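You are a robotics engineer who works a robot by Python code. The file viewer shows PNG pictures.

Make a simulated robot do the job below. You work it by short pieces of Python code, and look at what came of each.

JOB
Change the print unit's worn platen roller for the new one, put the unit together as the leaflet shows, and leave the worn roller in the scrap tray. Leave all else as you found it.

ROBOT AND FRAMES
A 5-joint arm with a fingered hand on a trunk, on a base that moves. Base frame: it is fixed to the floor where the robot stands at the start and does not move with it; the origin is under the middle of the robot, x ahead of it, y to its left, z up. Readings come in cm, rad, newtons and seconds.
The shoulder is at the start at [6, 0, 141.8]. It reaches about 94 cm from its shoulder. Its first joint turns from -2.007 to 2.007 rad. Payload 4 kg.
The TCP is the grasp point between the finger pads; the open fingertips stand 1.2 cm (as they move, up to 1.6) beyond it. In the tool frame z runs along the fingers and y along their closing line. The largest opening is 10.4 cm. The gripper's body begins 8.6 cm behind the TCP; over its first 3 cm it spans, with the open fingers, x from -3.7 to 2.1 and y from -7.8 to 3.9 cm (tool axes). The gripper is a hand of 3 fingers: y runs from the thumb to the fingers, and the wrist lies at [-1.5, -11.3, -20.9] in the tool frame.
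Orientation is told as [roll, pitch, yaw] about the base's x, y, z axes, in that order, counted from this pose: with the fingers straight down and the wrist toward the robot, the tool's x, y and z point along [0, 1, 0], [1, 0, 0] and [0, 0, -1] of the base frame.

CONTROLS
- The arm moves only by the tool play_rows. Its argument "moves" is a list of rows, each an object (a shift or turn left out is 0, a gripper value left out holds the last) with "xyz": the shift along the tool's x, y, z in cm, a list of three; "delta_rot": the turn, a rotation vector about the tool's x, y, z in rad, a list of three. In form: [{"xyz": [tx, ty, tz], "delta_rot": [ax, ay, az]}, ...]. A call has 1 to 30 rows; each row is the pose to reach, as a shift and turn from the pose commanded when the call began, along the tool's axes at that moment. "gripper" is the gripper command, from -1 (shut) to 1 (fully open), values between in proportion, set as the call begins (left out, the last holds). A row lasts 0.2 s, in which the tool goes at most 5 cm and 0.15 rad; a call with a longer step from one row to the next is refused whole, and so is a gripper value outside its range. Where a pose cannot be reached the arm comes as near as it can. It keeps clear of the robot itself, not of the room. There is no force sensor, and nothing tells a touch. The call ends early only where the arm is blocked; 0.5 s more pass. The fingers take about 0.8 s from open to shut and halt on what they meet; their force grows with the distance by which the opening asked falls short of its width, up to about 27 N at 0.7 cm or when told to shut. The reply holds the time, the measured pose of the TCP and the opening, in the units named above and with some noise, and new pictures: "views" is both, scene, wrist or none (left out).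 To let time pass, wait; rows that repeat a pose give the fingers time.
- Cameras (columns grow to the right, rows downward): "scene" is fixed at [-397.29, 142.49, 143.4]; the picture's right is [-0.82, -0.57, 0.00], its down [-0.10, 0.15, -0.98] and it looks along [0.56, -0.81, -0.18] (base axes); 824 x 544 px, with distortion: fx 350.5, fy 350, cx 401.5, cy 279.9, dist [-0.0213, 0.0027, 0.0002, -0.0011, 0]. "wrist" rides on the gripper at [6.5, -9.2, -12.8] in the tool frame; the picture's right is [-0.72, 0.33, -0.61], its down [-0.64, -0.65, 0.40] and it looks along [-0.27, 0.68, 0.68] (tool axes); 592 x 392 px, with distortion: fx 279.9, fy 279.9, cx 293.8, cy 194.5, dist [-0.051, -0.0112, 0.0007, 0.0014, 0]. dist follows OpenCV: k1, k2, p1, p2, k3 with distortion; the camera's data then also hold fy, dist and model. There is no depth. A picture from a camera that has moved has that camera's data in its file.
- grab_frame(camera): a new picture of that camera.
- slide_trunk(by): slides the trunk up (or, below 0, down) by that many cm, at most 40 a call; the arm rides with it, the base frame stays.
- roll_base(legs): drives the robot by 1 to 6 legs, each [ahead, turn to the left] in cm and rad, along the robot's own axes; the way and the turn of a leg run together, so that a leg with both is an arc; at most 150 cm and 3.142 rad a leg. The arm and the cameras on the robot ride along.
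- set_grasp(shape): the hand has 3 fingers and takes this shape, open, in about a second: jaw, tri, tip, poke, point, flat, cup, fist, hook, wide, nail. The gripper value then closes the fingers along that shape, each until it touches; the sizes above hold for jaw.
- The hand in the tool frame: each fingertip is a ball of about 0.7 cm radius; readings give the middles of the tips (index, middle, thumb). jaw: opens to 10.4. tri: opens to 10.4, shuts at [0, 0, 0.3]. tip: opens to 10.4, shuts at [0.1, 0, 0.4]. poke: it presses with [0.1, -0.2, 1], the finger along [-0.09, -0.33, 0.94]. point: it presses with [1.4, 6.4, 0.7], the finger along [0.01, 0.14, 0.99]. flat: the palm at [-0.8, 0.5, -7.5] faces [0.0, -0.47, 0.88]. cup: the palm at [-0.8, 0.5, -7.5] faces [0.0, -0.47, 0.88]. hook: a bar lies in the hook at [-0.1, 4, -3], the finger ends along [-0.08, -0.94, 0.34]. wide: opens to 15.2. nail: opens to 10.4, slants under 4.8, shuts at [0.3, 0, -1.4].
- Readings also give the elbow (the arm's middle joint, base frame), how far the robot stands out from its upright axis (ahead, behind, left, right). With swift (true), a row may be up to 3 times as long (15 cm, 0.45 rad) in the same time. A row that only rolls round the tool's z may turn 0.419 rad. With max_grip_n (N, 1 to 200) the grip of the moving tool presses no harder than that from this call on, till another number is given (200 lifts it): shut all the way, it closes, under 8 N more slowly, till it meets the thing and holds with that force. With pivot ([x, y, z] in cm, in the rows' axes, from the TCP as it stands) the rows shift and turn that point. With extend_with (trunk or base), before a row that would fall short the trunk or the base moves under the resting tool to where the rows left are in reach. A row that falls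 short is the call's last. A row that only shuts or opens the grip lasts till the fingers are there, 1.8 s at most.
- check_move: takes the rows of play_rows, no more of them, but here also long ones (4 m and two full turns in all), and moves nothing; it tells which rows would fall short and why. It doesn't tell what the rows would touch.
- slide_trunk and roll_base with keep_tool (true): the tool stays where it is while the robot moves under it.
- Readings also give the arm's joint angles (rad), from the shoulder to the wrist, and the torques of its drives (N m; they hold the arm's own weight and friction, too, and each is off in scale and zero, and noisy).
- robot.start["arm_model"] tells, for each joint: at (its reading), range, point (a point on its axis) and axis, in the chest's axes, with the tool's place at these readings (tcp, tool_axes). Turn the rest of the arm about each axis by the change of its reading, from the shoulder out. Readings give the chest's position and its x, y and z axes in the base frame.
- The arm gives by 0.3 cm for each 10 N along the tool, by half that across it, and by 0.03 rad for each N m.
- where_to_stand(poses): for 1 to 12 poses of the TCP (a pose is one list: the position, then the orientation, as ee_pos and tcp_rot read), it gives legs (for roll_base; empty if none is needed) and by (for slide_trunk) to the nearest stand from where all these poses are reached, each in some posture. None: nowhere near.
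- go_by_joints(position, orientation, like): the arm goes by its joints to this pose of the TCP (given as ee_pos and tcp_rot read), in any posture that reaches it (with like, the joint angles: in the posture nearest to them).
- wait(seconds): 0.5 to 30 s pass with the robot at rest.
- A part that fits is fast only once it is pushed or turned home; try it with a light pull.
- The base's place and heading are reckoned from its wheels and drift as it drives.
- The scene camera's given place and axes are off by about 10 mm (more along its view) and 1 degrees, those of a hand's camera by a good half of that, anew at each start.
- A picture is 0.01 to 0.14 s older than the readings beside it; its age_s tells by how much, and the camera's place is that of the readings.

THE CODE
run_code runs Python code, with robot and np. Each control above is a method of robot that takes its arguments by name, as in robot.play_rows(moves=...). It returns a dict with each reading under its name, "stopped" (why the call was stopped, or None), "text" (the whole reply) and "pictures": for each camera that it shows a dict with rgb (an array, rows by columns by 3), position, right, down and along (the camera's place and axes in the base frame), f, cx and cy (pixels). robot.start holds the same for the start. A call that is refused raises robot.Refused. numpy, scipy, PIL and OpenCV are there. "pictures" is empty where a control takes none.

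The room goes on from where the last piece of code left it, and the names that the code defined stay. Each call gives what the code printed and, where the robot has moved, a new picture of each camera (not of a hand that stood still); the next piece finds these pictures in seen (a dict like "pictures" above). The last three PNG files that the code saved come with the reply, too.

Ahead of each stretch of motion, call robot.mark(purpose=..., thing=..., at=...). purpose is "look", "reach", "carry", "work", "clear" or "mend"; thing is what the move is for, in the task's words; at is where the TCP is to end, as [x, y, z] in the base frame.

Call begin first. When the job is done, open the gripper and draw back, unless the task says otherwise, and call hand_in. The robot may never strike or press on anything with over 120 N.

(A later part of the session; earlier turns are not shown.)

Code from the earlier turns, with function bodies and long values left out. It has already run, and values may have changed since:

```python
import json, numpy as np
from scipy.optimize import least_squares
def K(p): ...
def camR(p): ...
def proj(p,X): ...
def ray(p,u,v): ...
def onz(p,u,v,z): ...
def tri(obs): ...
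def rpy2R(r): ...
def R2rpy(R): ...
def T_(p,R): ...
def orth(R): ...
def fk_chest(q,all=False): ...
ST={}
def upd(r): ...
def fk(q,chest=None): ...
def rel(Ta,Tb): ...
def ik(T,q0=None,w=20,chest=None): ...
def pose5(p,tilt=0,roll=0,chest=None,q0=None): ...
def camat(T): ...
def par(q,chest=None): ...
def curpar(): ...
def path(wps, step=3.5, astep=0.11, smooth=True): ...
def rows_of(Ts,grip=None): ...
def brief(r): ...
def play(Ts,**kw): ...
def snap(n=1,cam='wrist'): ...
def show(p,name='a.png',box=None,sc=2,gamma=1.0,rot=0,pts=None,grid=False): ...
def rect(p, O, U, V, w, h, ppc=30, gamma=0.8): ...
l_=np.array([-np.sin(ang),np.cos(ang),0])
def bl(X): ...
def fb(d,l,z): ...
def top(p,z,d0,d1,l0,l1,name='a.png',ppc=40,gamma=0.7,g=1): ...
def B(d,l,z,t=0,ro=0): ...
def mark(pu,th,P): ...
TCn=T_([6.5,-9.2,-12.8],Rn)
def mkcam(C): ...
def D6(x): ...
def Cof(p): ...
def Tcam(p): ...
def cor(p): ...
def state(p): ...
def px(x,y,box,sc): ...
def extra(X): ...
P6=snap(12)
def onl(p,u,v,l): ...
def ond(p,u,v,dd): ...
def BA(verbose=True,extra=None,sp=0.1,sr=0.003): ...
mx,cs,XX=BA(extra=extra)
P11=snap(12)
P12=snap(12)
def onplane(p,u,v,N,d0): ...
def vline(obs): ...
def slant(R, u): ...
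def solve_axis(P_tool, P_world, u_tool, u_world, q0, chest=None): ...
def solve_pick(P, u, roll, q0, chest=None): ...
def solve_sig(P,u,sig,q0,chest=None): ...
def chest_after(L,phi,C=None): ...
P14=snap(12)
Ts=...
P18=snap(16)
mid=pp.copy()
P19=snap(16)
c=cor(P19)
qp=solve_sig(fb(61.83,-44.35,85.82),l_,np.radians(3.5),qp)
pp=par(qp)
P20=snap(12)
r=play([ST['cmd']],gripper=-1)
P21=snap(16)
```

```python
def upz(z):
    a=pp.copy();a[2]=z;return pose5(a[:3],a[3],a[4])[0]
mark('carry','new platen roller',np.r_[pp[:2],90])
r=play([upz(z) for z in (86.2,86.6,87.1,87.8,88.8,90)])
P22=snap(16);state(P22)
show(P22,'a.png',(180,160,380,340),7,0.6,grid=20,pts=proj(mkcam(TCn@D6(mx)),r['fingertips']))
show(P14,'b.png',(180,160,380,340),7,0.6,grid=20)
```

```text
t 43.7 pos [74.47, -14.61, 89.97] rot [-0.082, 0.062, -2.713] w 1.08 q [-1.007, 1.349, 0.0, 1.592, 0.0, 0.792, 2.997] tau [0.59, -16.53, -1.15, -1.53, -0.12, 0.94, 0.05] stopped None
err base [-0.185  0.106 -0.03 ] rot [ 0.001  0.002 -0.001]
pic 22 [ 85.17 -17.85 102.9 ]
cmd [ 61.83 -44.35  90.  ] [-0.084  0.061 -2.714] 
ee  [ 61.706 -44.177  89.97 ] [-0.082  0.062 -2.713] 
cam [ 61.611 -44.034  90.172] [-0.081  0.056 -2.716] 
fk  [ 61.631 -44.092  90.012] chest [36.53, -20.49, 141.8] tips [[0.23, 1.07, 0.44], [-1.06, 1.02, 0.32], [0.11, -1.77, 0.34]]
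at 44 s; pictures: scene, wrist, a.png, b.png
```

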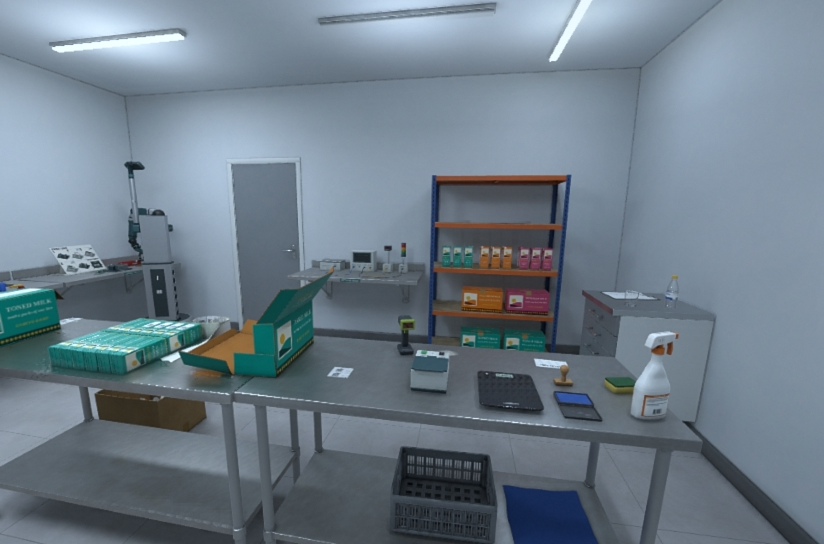

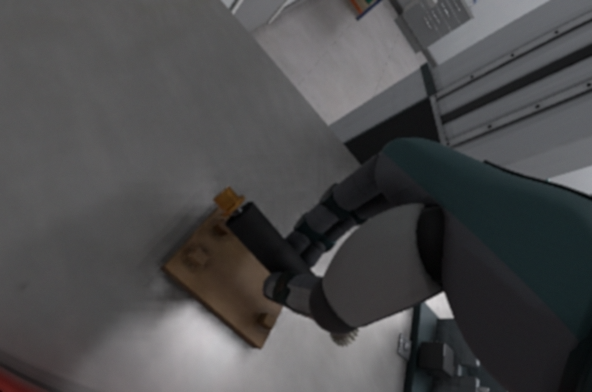

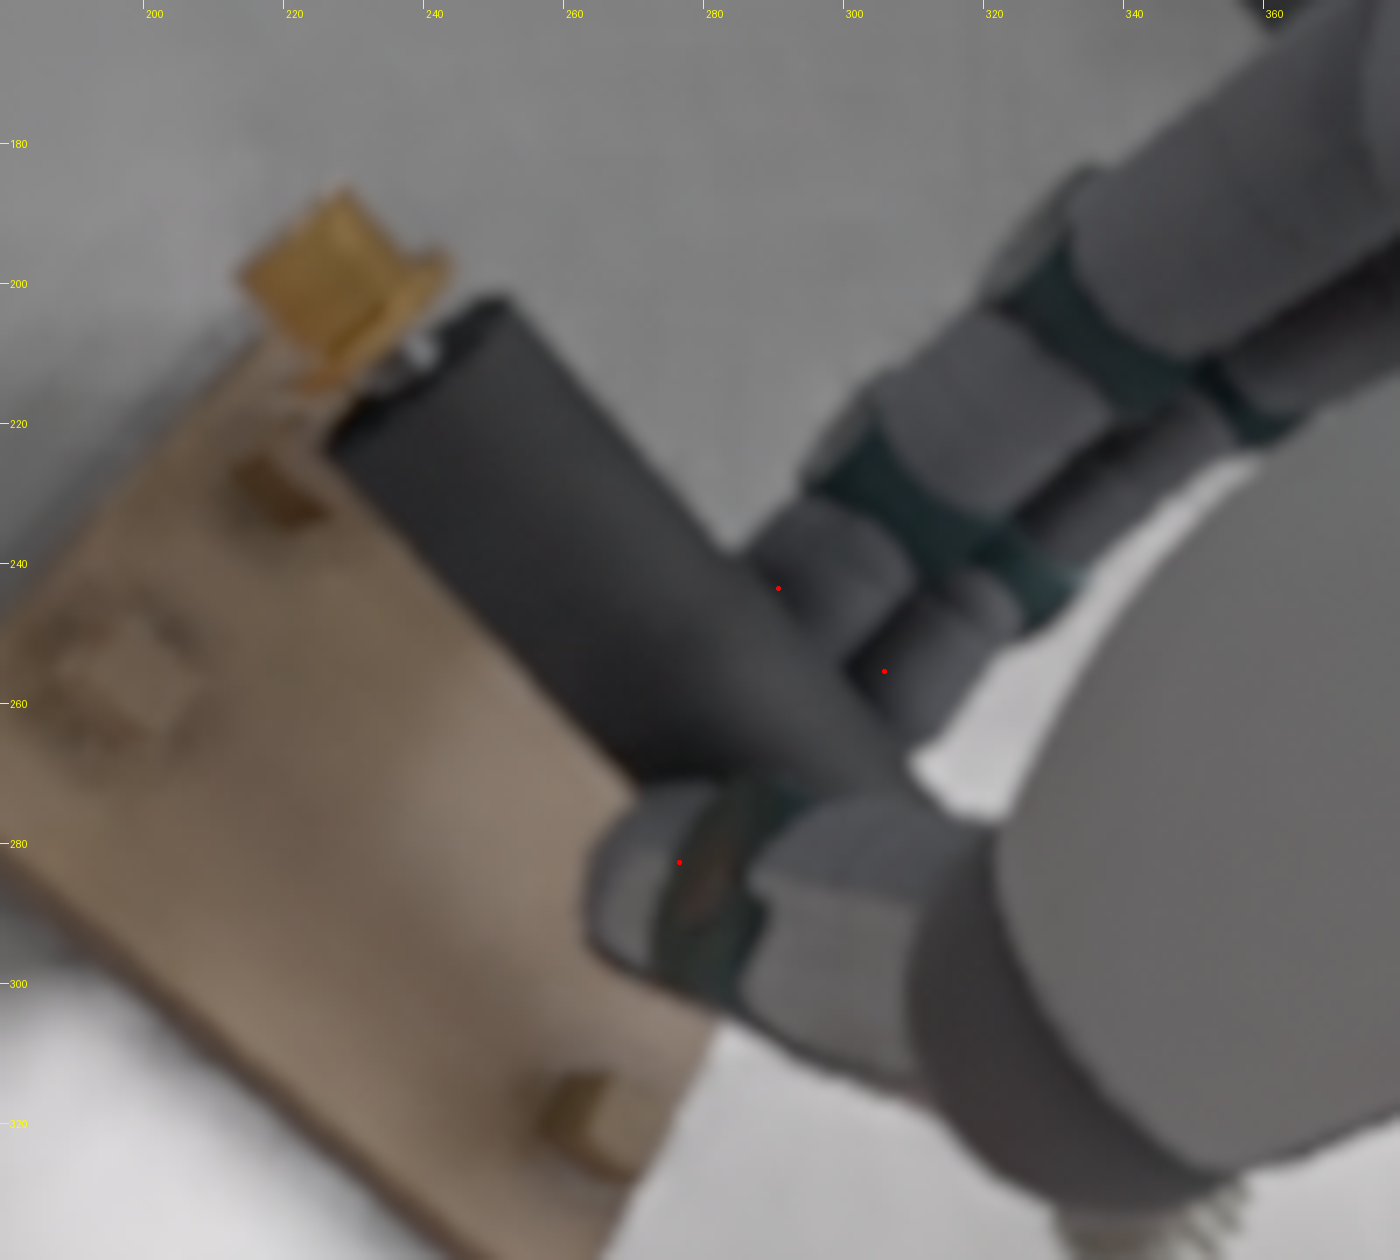

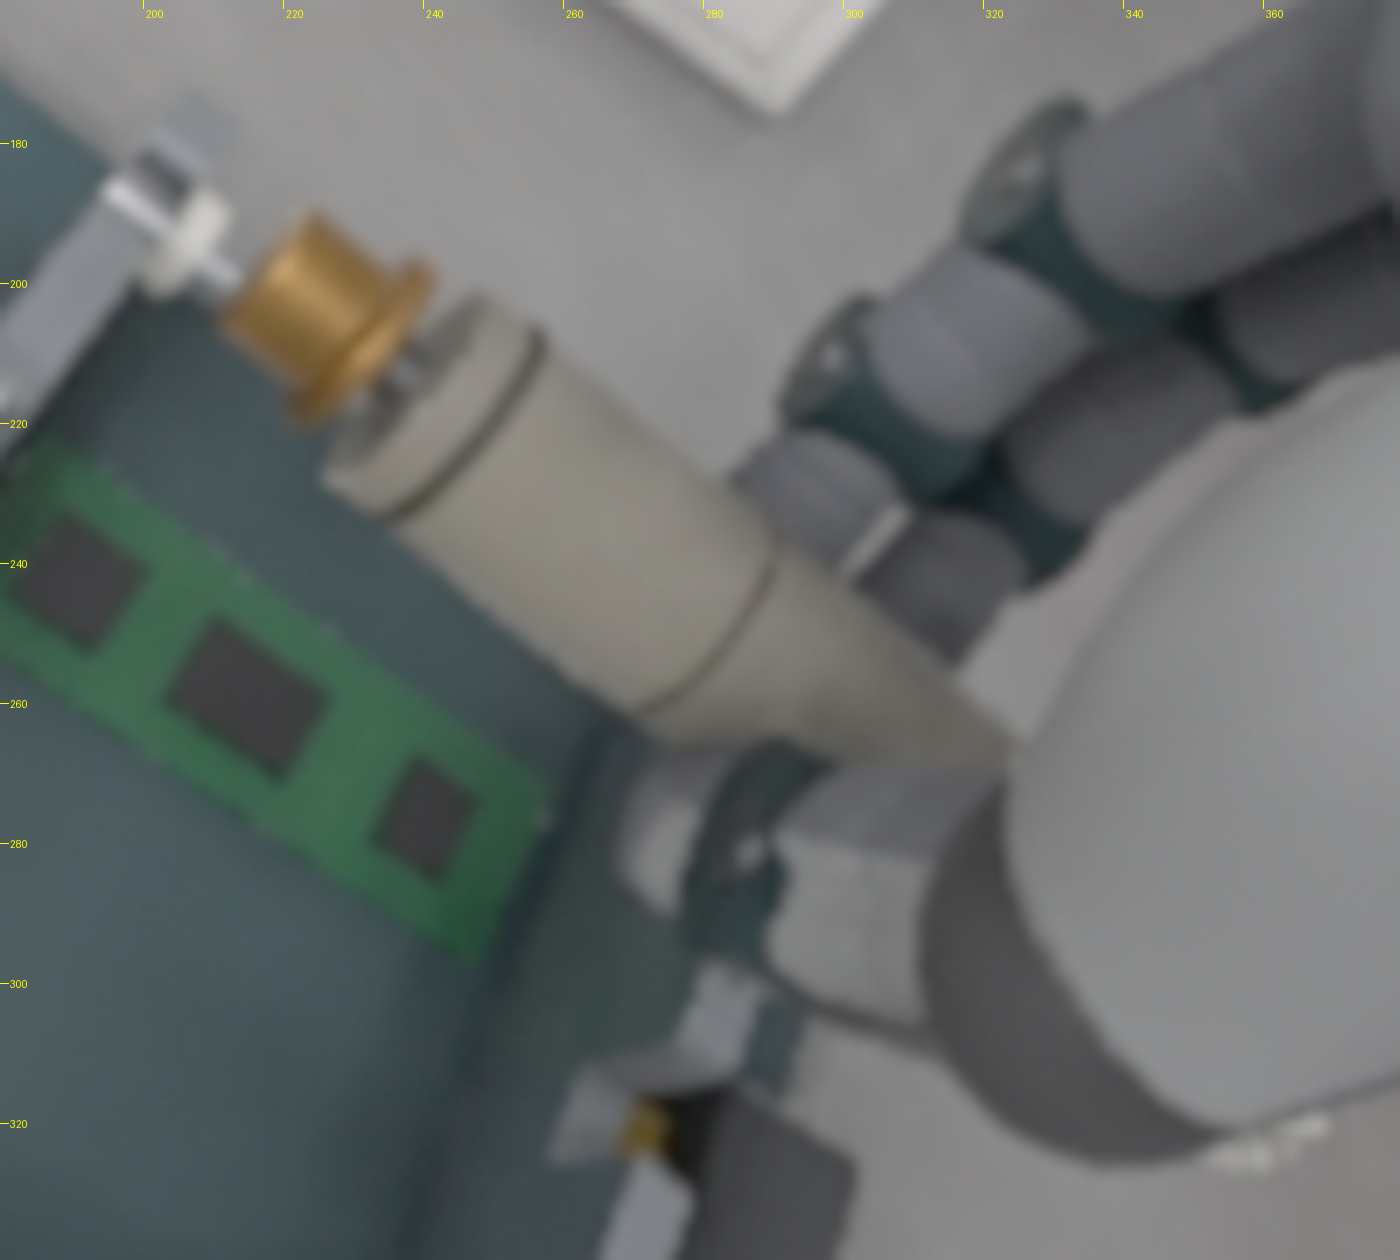

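```python
from scipy.ndimage import map_coordinates, gaussian_filter
def pjc(c,X):
    Kd=c['dist'];Xc=(np.atleast_2d(X)-c['position'])@np.array([c['right'],c['down'],c['along']]).T
    x=Xc[:,0]/Xc[:,2];y=Xc[:,1]/Xc[:,2];r2=x*x+y*y;f=1+Kd[0]*r2+Kd[1]*r2*r2
    return np.c_[279.9*(x*f+2*Kd[2]*x*y+Kd[3]*(r2+2*x*x))+293.8,279.9*(y*f+Kd[2]*(r2+2*y*y)+2*Kd[3]*x*y)+194.5]
DIM=dict(R=0.92,s3=4.3,rb=0.55,s0=5.8,s1=4.9,s2=4.65,rf=0.8,g0=-6.2,g1=-6.8,rg=1.15)
def rfeat(c,a,u,D,spec):
    w=c['position']-a;p=w-(w@u)*u;Dd=np.linalg.norm(p);p=p/Dd;b=np.cross(u,p);P=[];Tn=[]
    for sp in spec:
        if sp[0]=='sil':
            _,rk,sg,sa,sb,n=sp;r=D[rk];nn=r/Dd*p+sg*np.sqrt(1-(r/Dd)**2)*b
            for s_ in np.linspace(sa,sb,n): P.append(a+s_*u+r*nn);Tn.append(u)
        else:
            _,rk,sk,ta,tb,n=sp;r=D[rk]
            for t in np.radians(np.linspace(ta,tb,n)): P.append(a+D[sk]*u+r*(np.cos(t)*p+np.sin(t)*b));Tn.append(-np.sin(t)*p+np.cos(t)*b)
    P=np.array(P);uv=pjc(c,P);t=pjc(c,P+0.01*np.array(Tn))-uv;t/=np.linalg.norm(t,axis=1)[:,None]
    return uv,np.c_[-t[:,1],t[:,0]]
def edges(img,uv,N,rng=2.5,along=1.0):
    ts=np.arange(-rng,rng+.01,0.25);out=[];st=[]
    for p,n in zip(uv,N):
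        t=np.array([n[1],-n[0]]);g=0
        for k in (-along,0,along):
            A=p+k*t+(ts[:,None]+0.6)*n;Bq=p+k*t+(ts[:,None]-0.6)*n
            g=g+np.array([map_coordinates(img[ch],[A[:,1],A[:,0]],order=3,prefilter=False)-map_coordinates(img[ch],[Bq[:,1],Bq[:,0]],order=3,prefilter=False) for ch in range(3)])/3
        m=np.linalg.norm(g,axis=0);mw=m*np.exp(-0.5*(ts/(1.5*rng))**2);i=int(np.argmax(mw))
        while 0<i<len(ts)-1 and m[i+1]>m[i]: i+=1
        while 0<i<len(ts)-1 and m[i-1]>m[i]: i-=1
        if i in (0,len(ts)-1): out.append(p);st.append(0);continue
        d=0.5*(m[i-1]-m[i+1])/(m[i-1]-2*m[i]+m[i+1]-1e-9);out.append(p+(ts[i]+0.25*d)*n);st.append(m[i])
    return np.array(out),np.array(st)
from scipy.ndimage import spline_filter
def prep(p): return [spline_filter(p['rgb'][...,ch],3) for ch in range(3)]
CT=mkcam(TCn@D6(mx))
full=[('sil','R',1,-4.3,4.3,30),('sil','R',-1,-4.3,4.3,30),('c','R','s3',-180,180,36),('sil','rb',1,4.9,5.8,5),('sil','rb',-1,4.9,5.8,5),('c','rb','s0',-180,180,24),('c','rf','s1',-180,180,24),('c','rf','s2',-90,90,12),('c','rg','g0',-180,180,30),('c','rg','g1',-90,90,15)]
uv,_=rfeat(CT,np.array([-0.1,0.15,0.]),np.array([1.,0,0]),DIM,full)
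show(P14,'a.png',(200,170,385,355),7,0.6,grid=20,pts=uv)
u=np.array([1.,0.07,-0.1]);u/=np.linalg.norm(u)
uv,_=rfeat(CT,np.array([-0.1,-0.3,0.4]),u,DIM,full)
show(P22,'b.png',(200,170,385,355),7,0.6,grid=20,pts=uv)
```

```text
at 44 s; pictures: a.png, b.png
```

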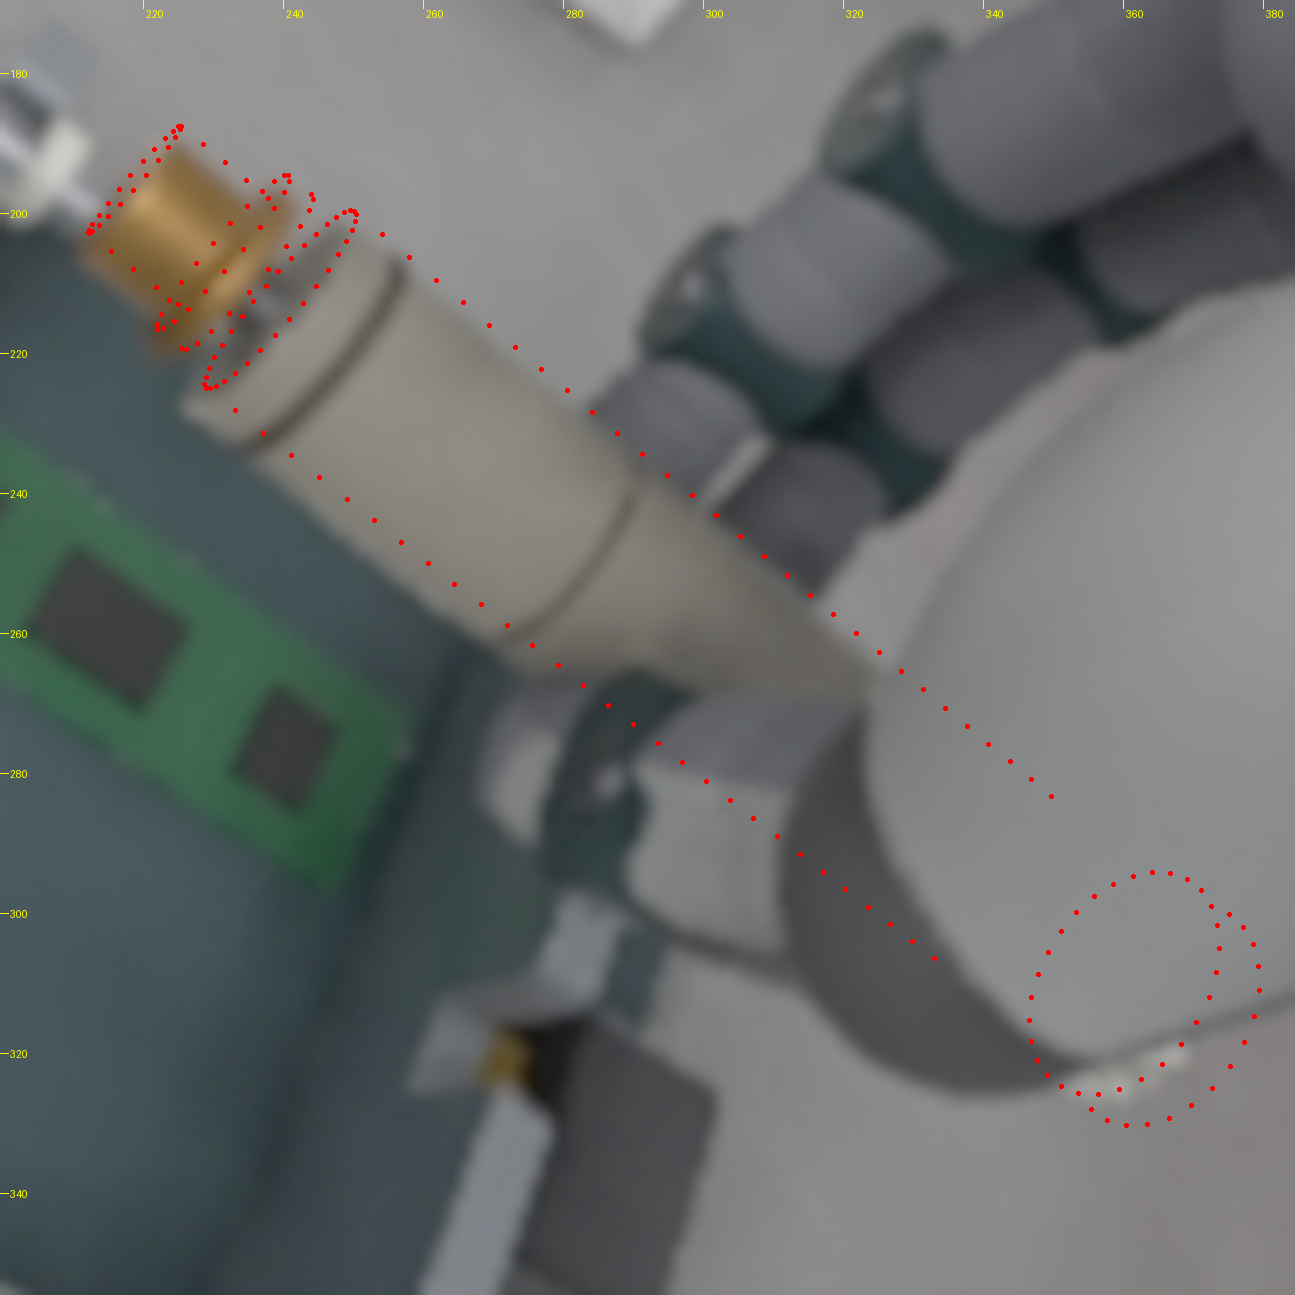

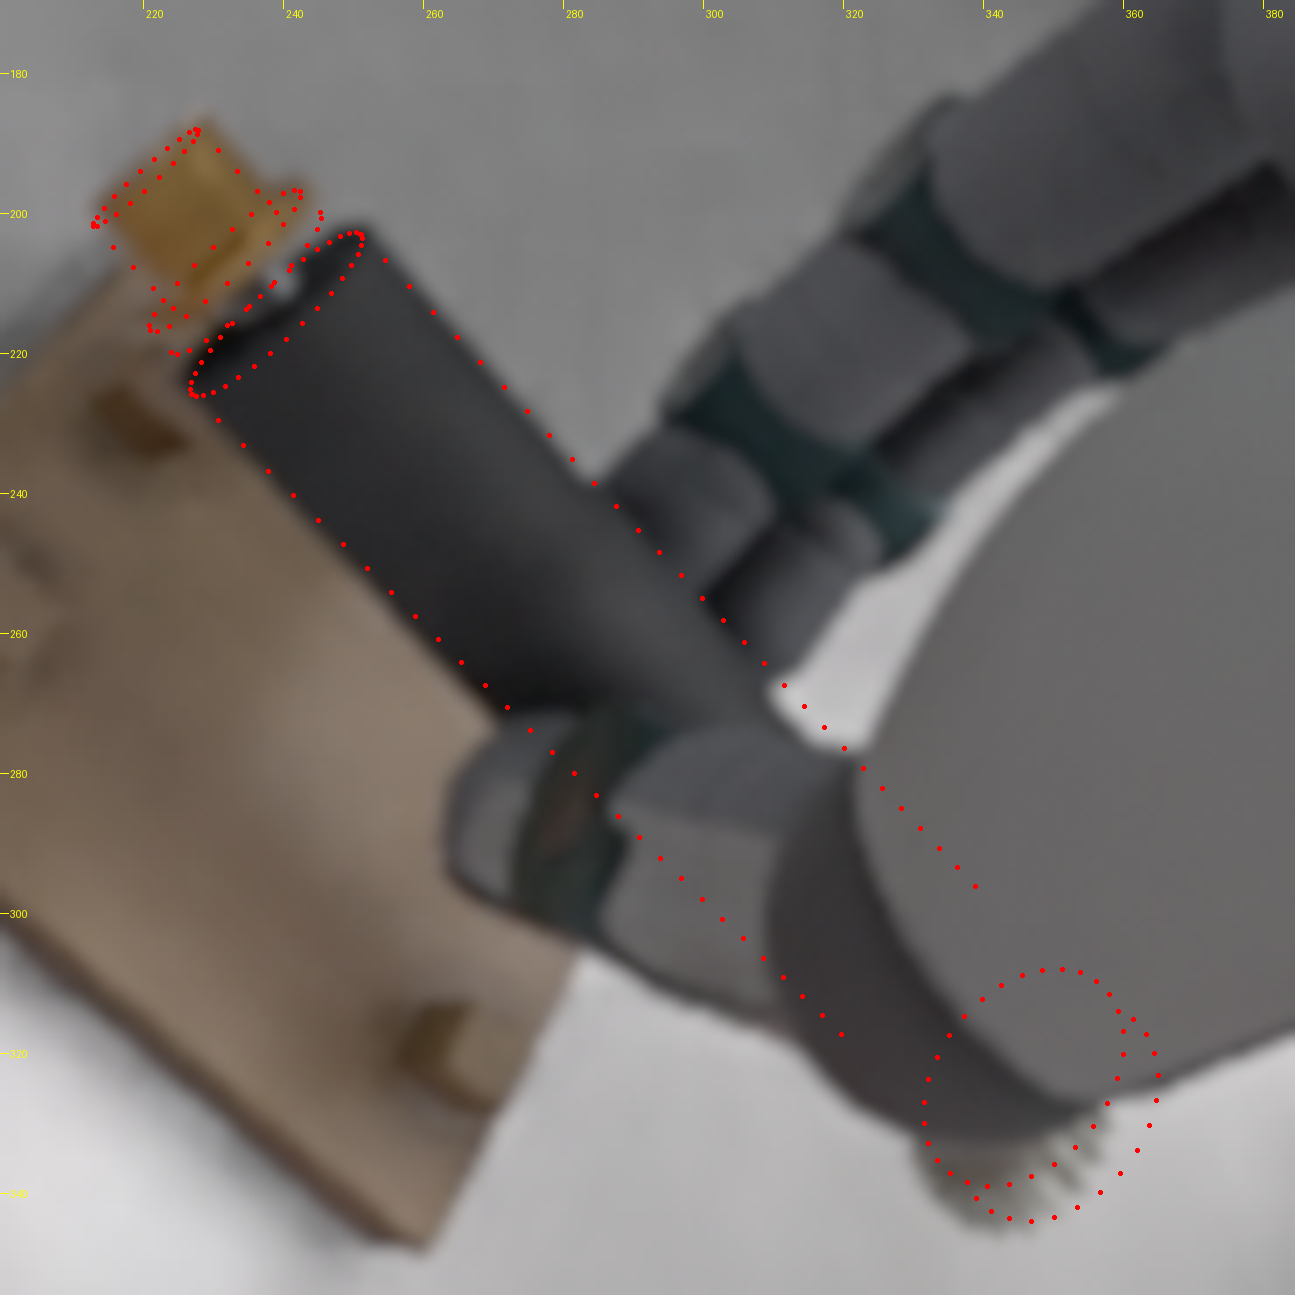

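```python
def pose_au(x):
    u=np.array([1,x[3],x[4]]);return np.array(x[:3]),u/np.linalg.norm(u)
uv,_=rfeat(CT,np.zeros(3),np.array([1.,0,0]),DIM,[('sil','R',1,0,0,1),('sil','R',-1,0,0,1)]);print(uv)
def u_in_tool(p): return Tcam(p)[:3,:3].T@l_
print(u_in_tool(P12),u_in_tool(P19),u_in_tool(P20),u_in_tool(P21))
up=1 if uv[0,1]<uv[1,1] else -1
lo=-up
bush=[('sil','rb',up,5.15,5.6,4),('sil','rb',lo,5.15,5.6,4),('c','rb','s0',120,240,7)]
SP={'P14':[('sil','R',up,1.2,3.4,8),('sil','R',up,-2.2,-1.8,2),('sil','R',lo,1.4,3.4,8),('c','R','s3',-50,50,7),('c','R','s3',up*95,up*130,3)]+bush,
    'P12':[('sil','R',up,1.2,3.4,8),('sil','R',lo,1.4,3.4,8),('c','R','s3',-50,50,7)],
    'P19':[('sil','R',up,1.3,3.9,8),('sil','R',up,-2.2,-1.0,5),('sil','R',lo,2.6,3.4,4),('sil','R',lo,-0.3,1.5,4),('c','R','s3',up*95,up*130,3)]+bush,
    'P22':[('sil','R',up,1.0,3.9,10),('sil','R',up,-1.8,-1.5,2),('sil','R',lo,0.8,3.9,10),('c','R','s3',up*95,up*140,4),('c','R','s3',lo*95,lo*135,4)]+bush}
IM={'P14':P14,'P12':P12,'P19':P19,'P22':P22};PRE={k:prep(v) for k,v in IM.items()}
u19=-u_in_tool(P19);u12=u_in_tool(P12)
XP={'P14':np.array([-0.05,0.0,0.1,0,0]),'P12':np.array([-0.05,0.0,0.1,0,0]),'P19':np.array([-0.05,-0.05,0.3,u19[1],u19[2]]),'P22':np.array([-0.05,-0.3,0.4,0.085,-0.1])}
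DK=['s3','rb','s0'];DIM['R']=0.95
def fitall(keys,dk,prior,iters=4,rng=(3,2.5,1.5,1.5)):
    for it in range(iters):
        E={}
        for k in keys:
            uv,N=rfeat(CT,*pose_au(XP[k]),DIM,SP[k]);e,st=edges(PRE[k],uv,N,rng[it]);E[k]=(e,st>3)
        def f(x):
            D=dict(DIM,**dict(zip(dk,x[5*len(keys):])));R=[]
            for i,k in enumerate(keys):
                uv,N=rfeat(CT,*pose_au(x[5*i:5*i+5]),D,SP[k]);R+=list((((uv-E[k][0])*N).sum(1)*E[k][1])/0.3)
            return np.r_[R,prior({k:x[5*i:5*i+5] for i,k in enumerate(keys)},D)]
        r=least_squares(f,np.r_[np.concatenate([XP[k] for k in keys]),[DIM[k] for k in dk]],loss='soft_l1')
        for i,k in enumerate(keys): XP[k]=r.x[5*i:5*i+5]
        DIM.update(dict(zip(dk,r.x[5*len(keys):])))
    sd=np.sqrt(np.diag(np.linalg.pinv(r.jac.T@r.jac)))
    for i,k in enumerate(keys): print(k,XP[k],'sd',sd[5*i:5*i+5],'n',E[k][1].sum())
    print({k:round(float(v),3) for k,v in DIM.items()},'rms',np.sqrt(np.mean(r.fun**2))*0.3)
    return E
def prior(X,D):
    return [(X['P12'][3]-u12[1])/0.004,(X['P12'][4]-u12[2])/0.004,(X['P19'][3]-u19[1])/0.01,(X['P19'][4]-u19[2])/0.005,(X['P14'][3]-X['P12'][3])/0.015,(X['P14'][4]-X['P12'][4])/0.015,(X['P12'][0]+0.12)/0.03,(X['P12'][1]-0.1)/0.06]
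E=fitall(['P14','P12','P19','P22'],['R','s3','rb','s0'],prior)
for k,nm in (('P14','a.png'),('P19','b.png'),('P22','c.png')):
    uv,_=rfeat(CT,*pose_au(XP[k]),DIM,SP[k]+[('c','rf','s1',-180,180,24),('c','rg','g0',-180,180,30)])
    show(IM[k],nm,(200,170,385,355),6,0.6,grid=20,pts=uv)
```

```text
[[301.589 245.56 ]
 [282.641 270.001]]
[ 1.    -0.011  0.004] [-0.997  0.003  0.081] [-0.997  0.003  0.079] [-0.997  0.003  0.079]
P14 [-0.199  0.274  0.498  0.005  0.003] sd [0.039 0.093 0.134 0.006 0.008] n 39
P12 [-0.12   0.1    0.278 -0.009  0.002] sd [0.03  0.06  0.091 0.004 0.004] n 23
P19 [-0.146  0.381  1.141 -0.003 -0.082] sd [0.04  0.106 0.15  0.004 0.005] n 34
P22 [-0.17   0.121  1.246  0.115 -0.116] sd [0.038 0.102 0.141 0.021 0.027] n 44
{'R': 1.034, 's3': 4.295, 'rb': 0.614, 's0': 5.864, 's1': 4.9, 's2': 4.65, 'rf': 0.8, 'g0': -6.2, 'g1': -6.8, 'rg': 1.15} rms 0.3453498483912387
at 44 s; pictures: a.png, b.png, c.png
```

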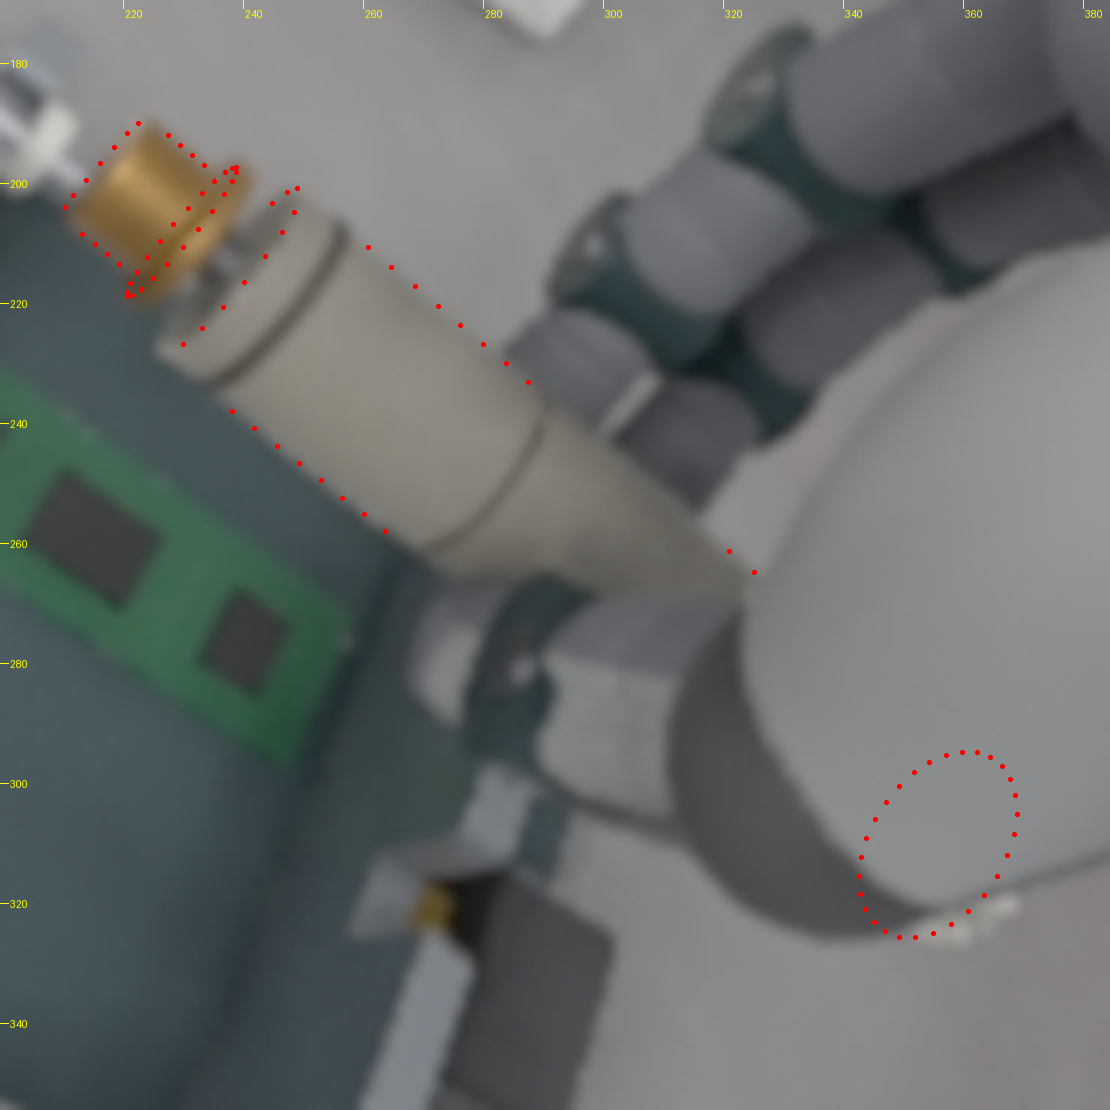

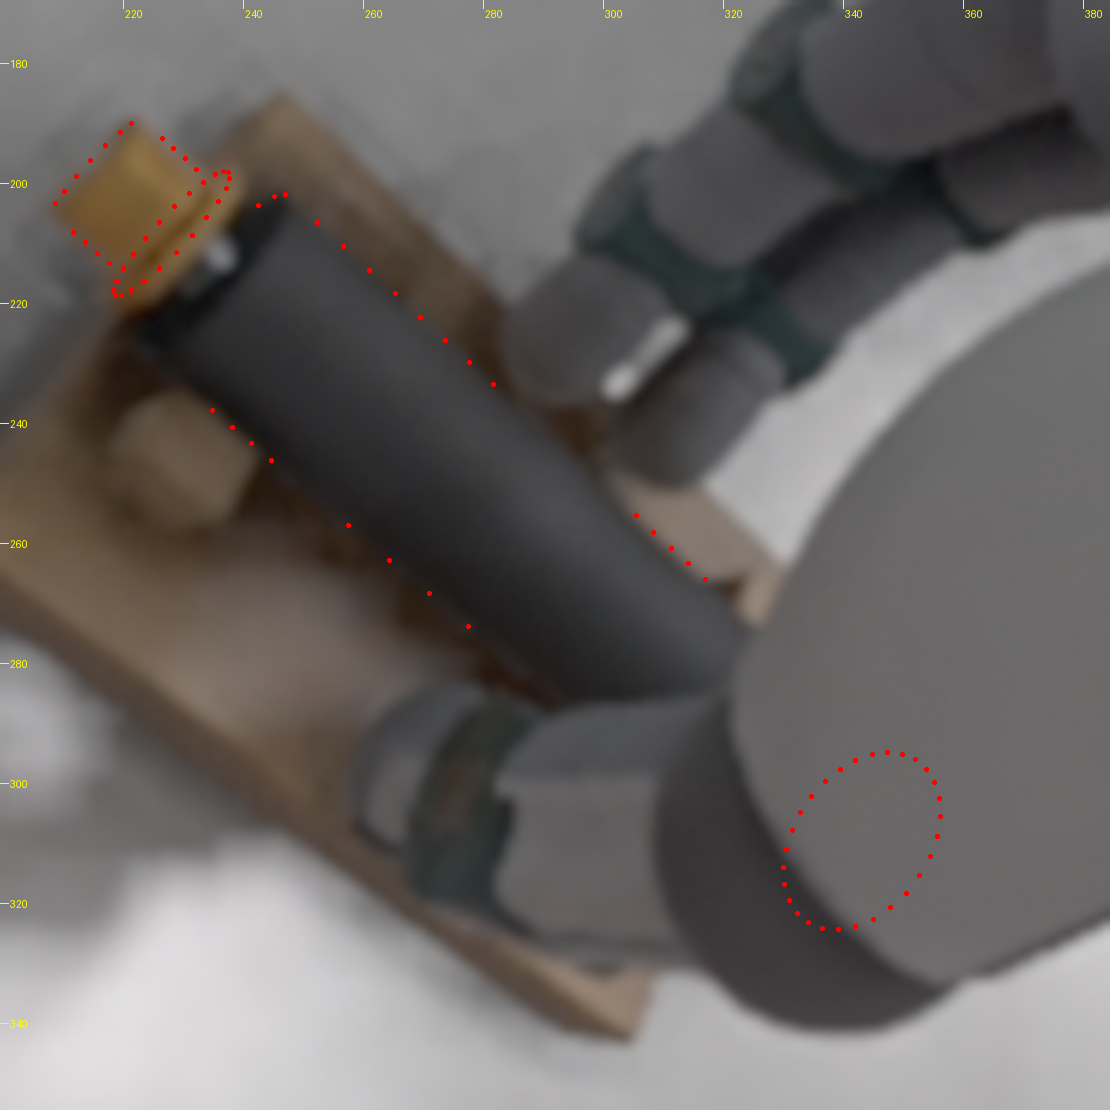

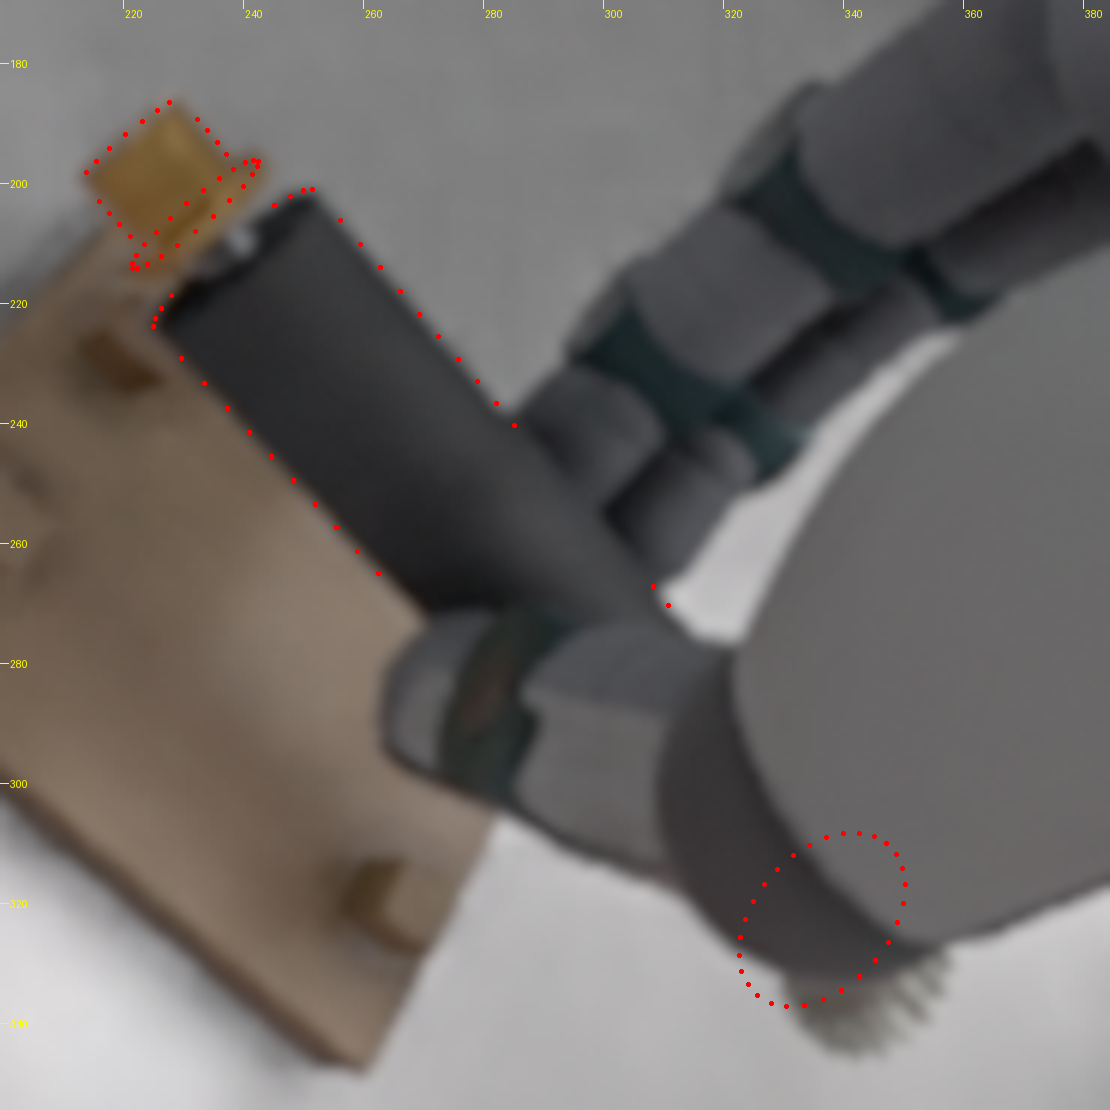

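```python
def prep(p,g=1.0): return [spline_filter(120*(np.maximum(p['rgb'][...,ch],0)/120.)**g,3) for ch in range(3)]
for k in ('P19','P22'): SP[k]=[(s_[0],'Rn')+tuple(s_[2:]) if s_[1]=='R' else s_ for s_ in SP[k]]
DIM['Rn']=1.0
show(P14,'a.png',(325,305,385,355),16,0.7,grid=10)
show(P22,'b.png',(315,305,375,355),16,0.7,grid=10)
uv,_=rfeat(cs['P6'],fb(56.22,-9.89,88.6),l_,DIM,[('c','rg','g0',-180,180,30),('c','rg','g1',-90,90,15)])
show(P6,'c.png',(265,290,325,340),16,0.7,grid=10,pts=uv)
def prior(X,D):
    return [(X['P12'][3]-u12[1])/0.004,(X['P12'][4]-u12[2])/0.004,(X['P19'][3]-u19[1])/0.01,(X['P19'][4]-u19[2])/0.005,(X['P14'][3]-X['P12'][3])/0.015,(X['P14'][4]-X['P12'][4])/0.015,(X['P12'][0]+0.12)/0.03,(X['P12'][1]-0.1)/0.06,(X['P22'][1]+0.36)/0.08,(X['P19'][1]+0.08)/0.1]
for g in (1.0,2.2):
    PRE={k:prep(v,g) for k,v in IM.items()};print('gamma',g)
    E=fitall(['P14','P12','P19','P22'],['R','Rn','s3','rb','s0'],prior)
```

```text
gamma 1.0
P14 [-0.194  0.214  0.411  0.007  0.005] sd [0.039 0.087 0.125 0.007 0.009] n 43
P12 [-0.121  0.078  0.245 -0.009  0.003] sd [0.03  0.061 0.093 0.004 0.004] n 23
P19 [-0.021 -0.09   0.47   0.002 -0.081] sd [0.043 0.075 0.108 0.004 0.005] n 33
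P22 [-0.049 -0.313  0.62   0.123 -0.104] sd [0.042 0.076 0.107 0.021 0.027] n 45
{'R': 1.03, 's3': 4.302, 'rb': 0.593, 's0': 5.799, 's1': 4.9, 's2': 4.65, 'rf': 0.8, 'g0': -6.2, 'g1': -6.8, 'rg': 1.15, 'Rn': 0.992} rms 0.4043405872254534
gamma 2.2
P14 [-0.1    0.074  0.174 -0.006 -0.013] sd [0.039 0.085 0.122 0.006 0.008] n 40
P12 [-0.121  0.068  0.228 -0.01   0.001] sd [0.03  0.065 0.098 0.004 0.005] n 23
P19 [ 0.021 -0.067  0.506 -0.001 -0.08 ] sd [0.043 0.075 0.108 0.004 0.005] n 25
P22 [ 0.004 -0.313  0.609  0.11  -0.123] sd [0.042 0.076 0.108 0.018 0.023] n 44
{'R': 1.003, 's3': 4.282, 'rb': 0.6, 's0': 5.793, 's1': 4.9, 's2': 4.65, 'rf': 0.8, 'g0': -6.2, 'g1': -6.8, 'rg': 1.15, 'Rn': 1.023} rms 0.32072548296521475
at 44 s; pictures: a.png, b.png, c.png
```

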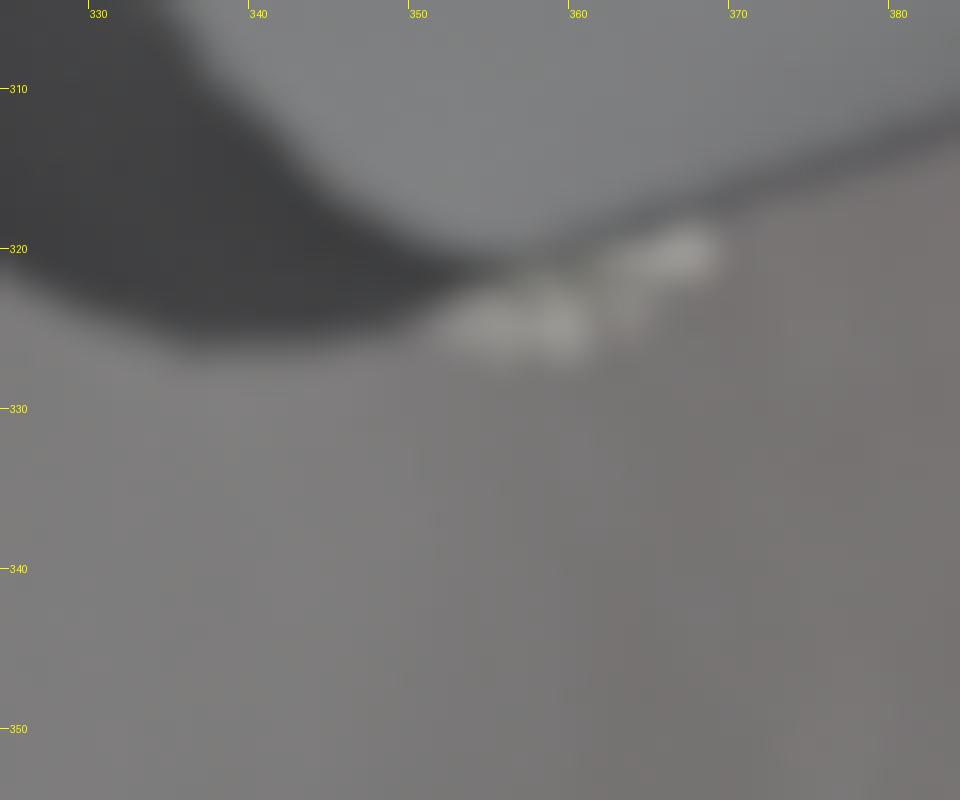

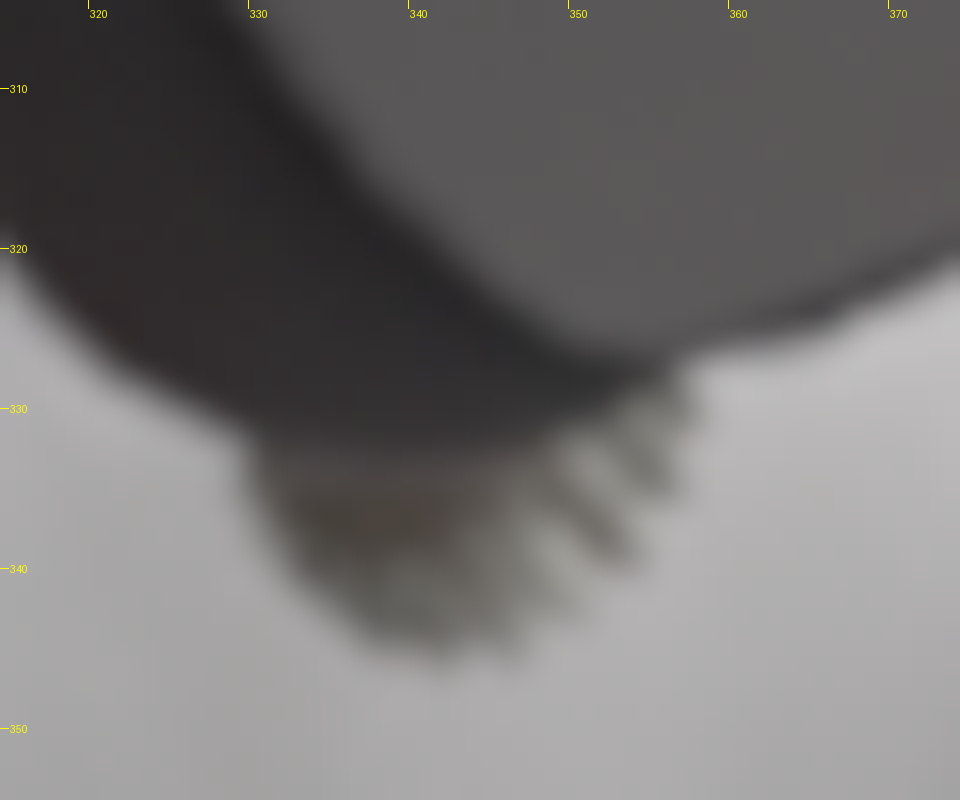

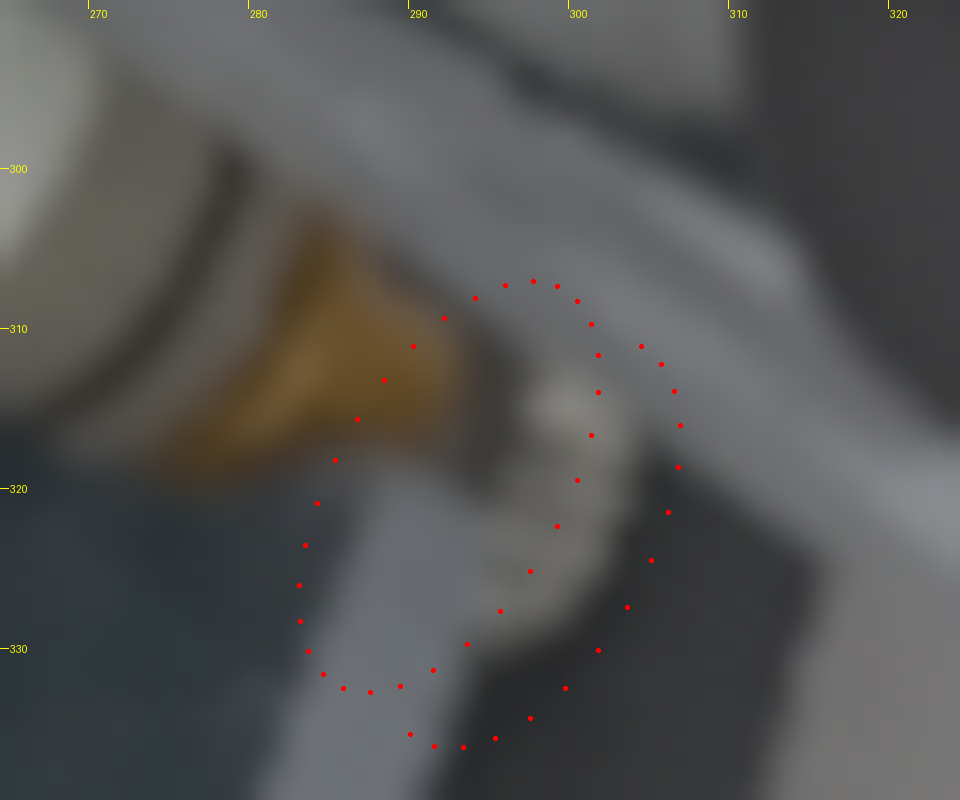

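```python
GEAR={'P14':{'g1':[(369.3,320.5),(364.5,325),(360.5,326.8)],'g0':[(352,324.5)]},
      'P22':{'g1':[(358.3,330.5),(356.7,335.3),(354.2,339.8),(351,342.7),(347,345.3),(342.5,345.8)],'g0':[(329.8,333.5),(331,337.5),(333,340.7)]}}
def circres(c,a,u,r,s_,pts):
    out=[]
    for p in pts:
        uv,N=rfeat(c,a,u,{'r':r,'s':s_},[('c','r','s',-180,178,90)]);i=np.argmin(((uv-p)**2).sum(1));out.append((uv[i]-p)@N[i])
    return out
def gearres(k,x,D):
    a,u=pose_au(x);R=[]
    for sk,pts in GEAR.get(k,{}).items(): R+=circres(CT,a,u,D['rg'],D[sk],np.array(pts))
    return [v/0.5 for v in R]
DIM.update(R=1.0,Rn=1.0,rb=0.6,rg=1.03,g0=-6.1,g1=-6.7)
def prior2(X,D):
    R=prior(X,D)+gearres('P14',X['P14'],D)+gearres('P22',X['P22'],D)
    R+=[v/0.7 for v in circres(cs['P6'],fb(56.22,-9.89,88.5),l_,D['rg'],D['g1'],np.array([(304.3,319),(302.3,326),(297,330.3)]))]
    return R+[(D['g0']-D['g1']-0.55)/0.15,(D['R']-D['Rn'])/0.01]
E=fitall(['P14','P12','P19','P22'],['R','Rn','s3','s0','rg','g0','g1'],prior2,rng=(2,1.5,1.5,1.5))
for k,nm in (('P14','a.png'),('P22','b.png')):
    uv,_=rfeat(CT,*pose_au(XP[k]),DIM,SP[k]+[('c','rf','s1',-180,180,24),('c','rg','g0',-180,180,30),('c','rg','g1',-90,90,15)])
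    show(IM[k],nm,(200,170,385,355),6,0.6,grid=20,pts=uv)
P23=snap(16);print(np.abs(P23['rgb']-P22['rgb'])[180:280,210:310].mean())
```

```text
P14 [-0.102  0.118  0.239 -0.008 -0.017] sd [0.038 0.042 0.06  0.004 0.006] n 40
P12 [-0.123  0.092  0.265 -0.01   0.001] sd [0.03  0.047 0.072 0.004 0.005] n 23
P19 [ 0.035 -0.089  0.469 -0.002 -0.08 ] sd [0.039 0.064 0.089 0.004 0.005] n 25
P22 [ 0.025 -0.391  0.497  0.124 -0.103] sd [0.038 0.041 0.061 0.007 0.009] n 44
{'R': 1.007, 's3': 4.278, 'rb': 0.6, 's0': 5.782, 's1': 4.9, 's2': 4.65, 'rf': 0.8, 'g0': -6.301, 'g1': -6.745, 'rg': 0.976, 'Rn': 1.017} rms 0.31115616603237484
pic 23 [ 85.17 -17.85 102.9 ]
0.7374104166666666
at 44 s; pictures: a.png, b.png
```

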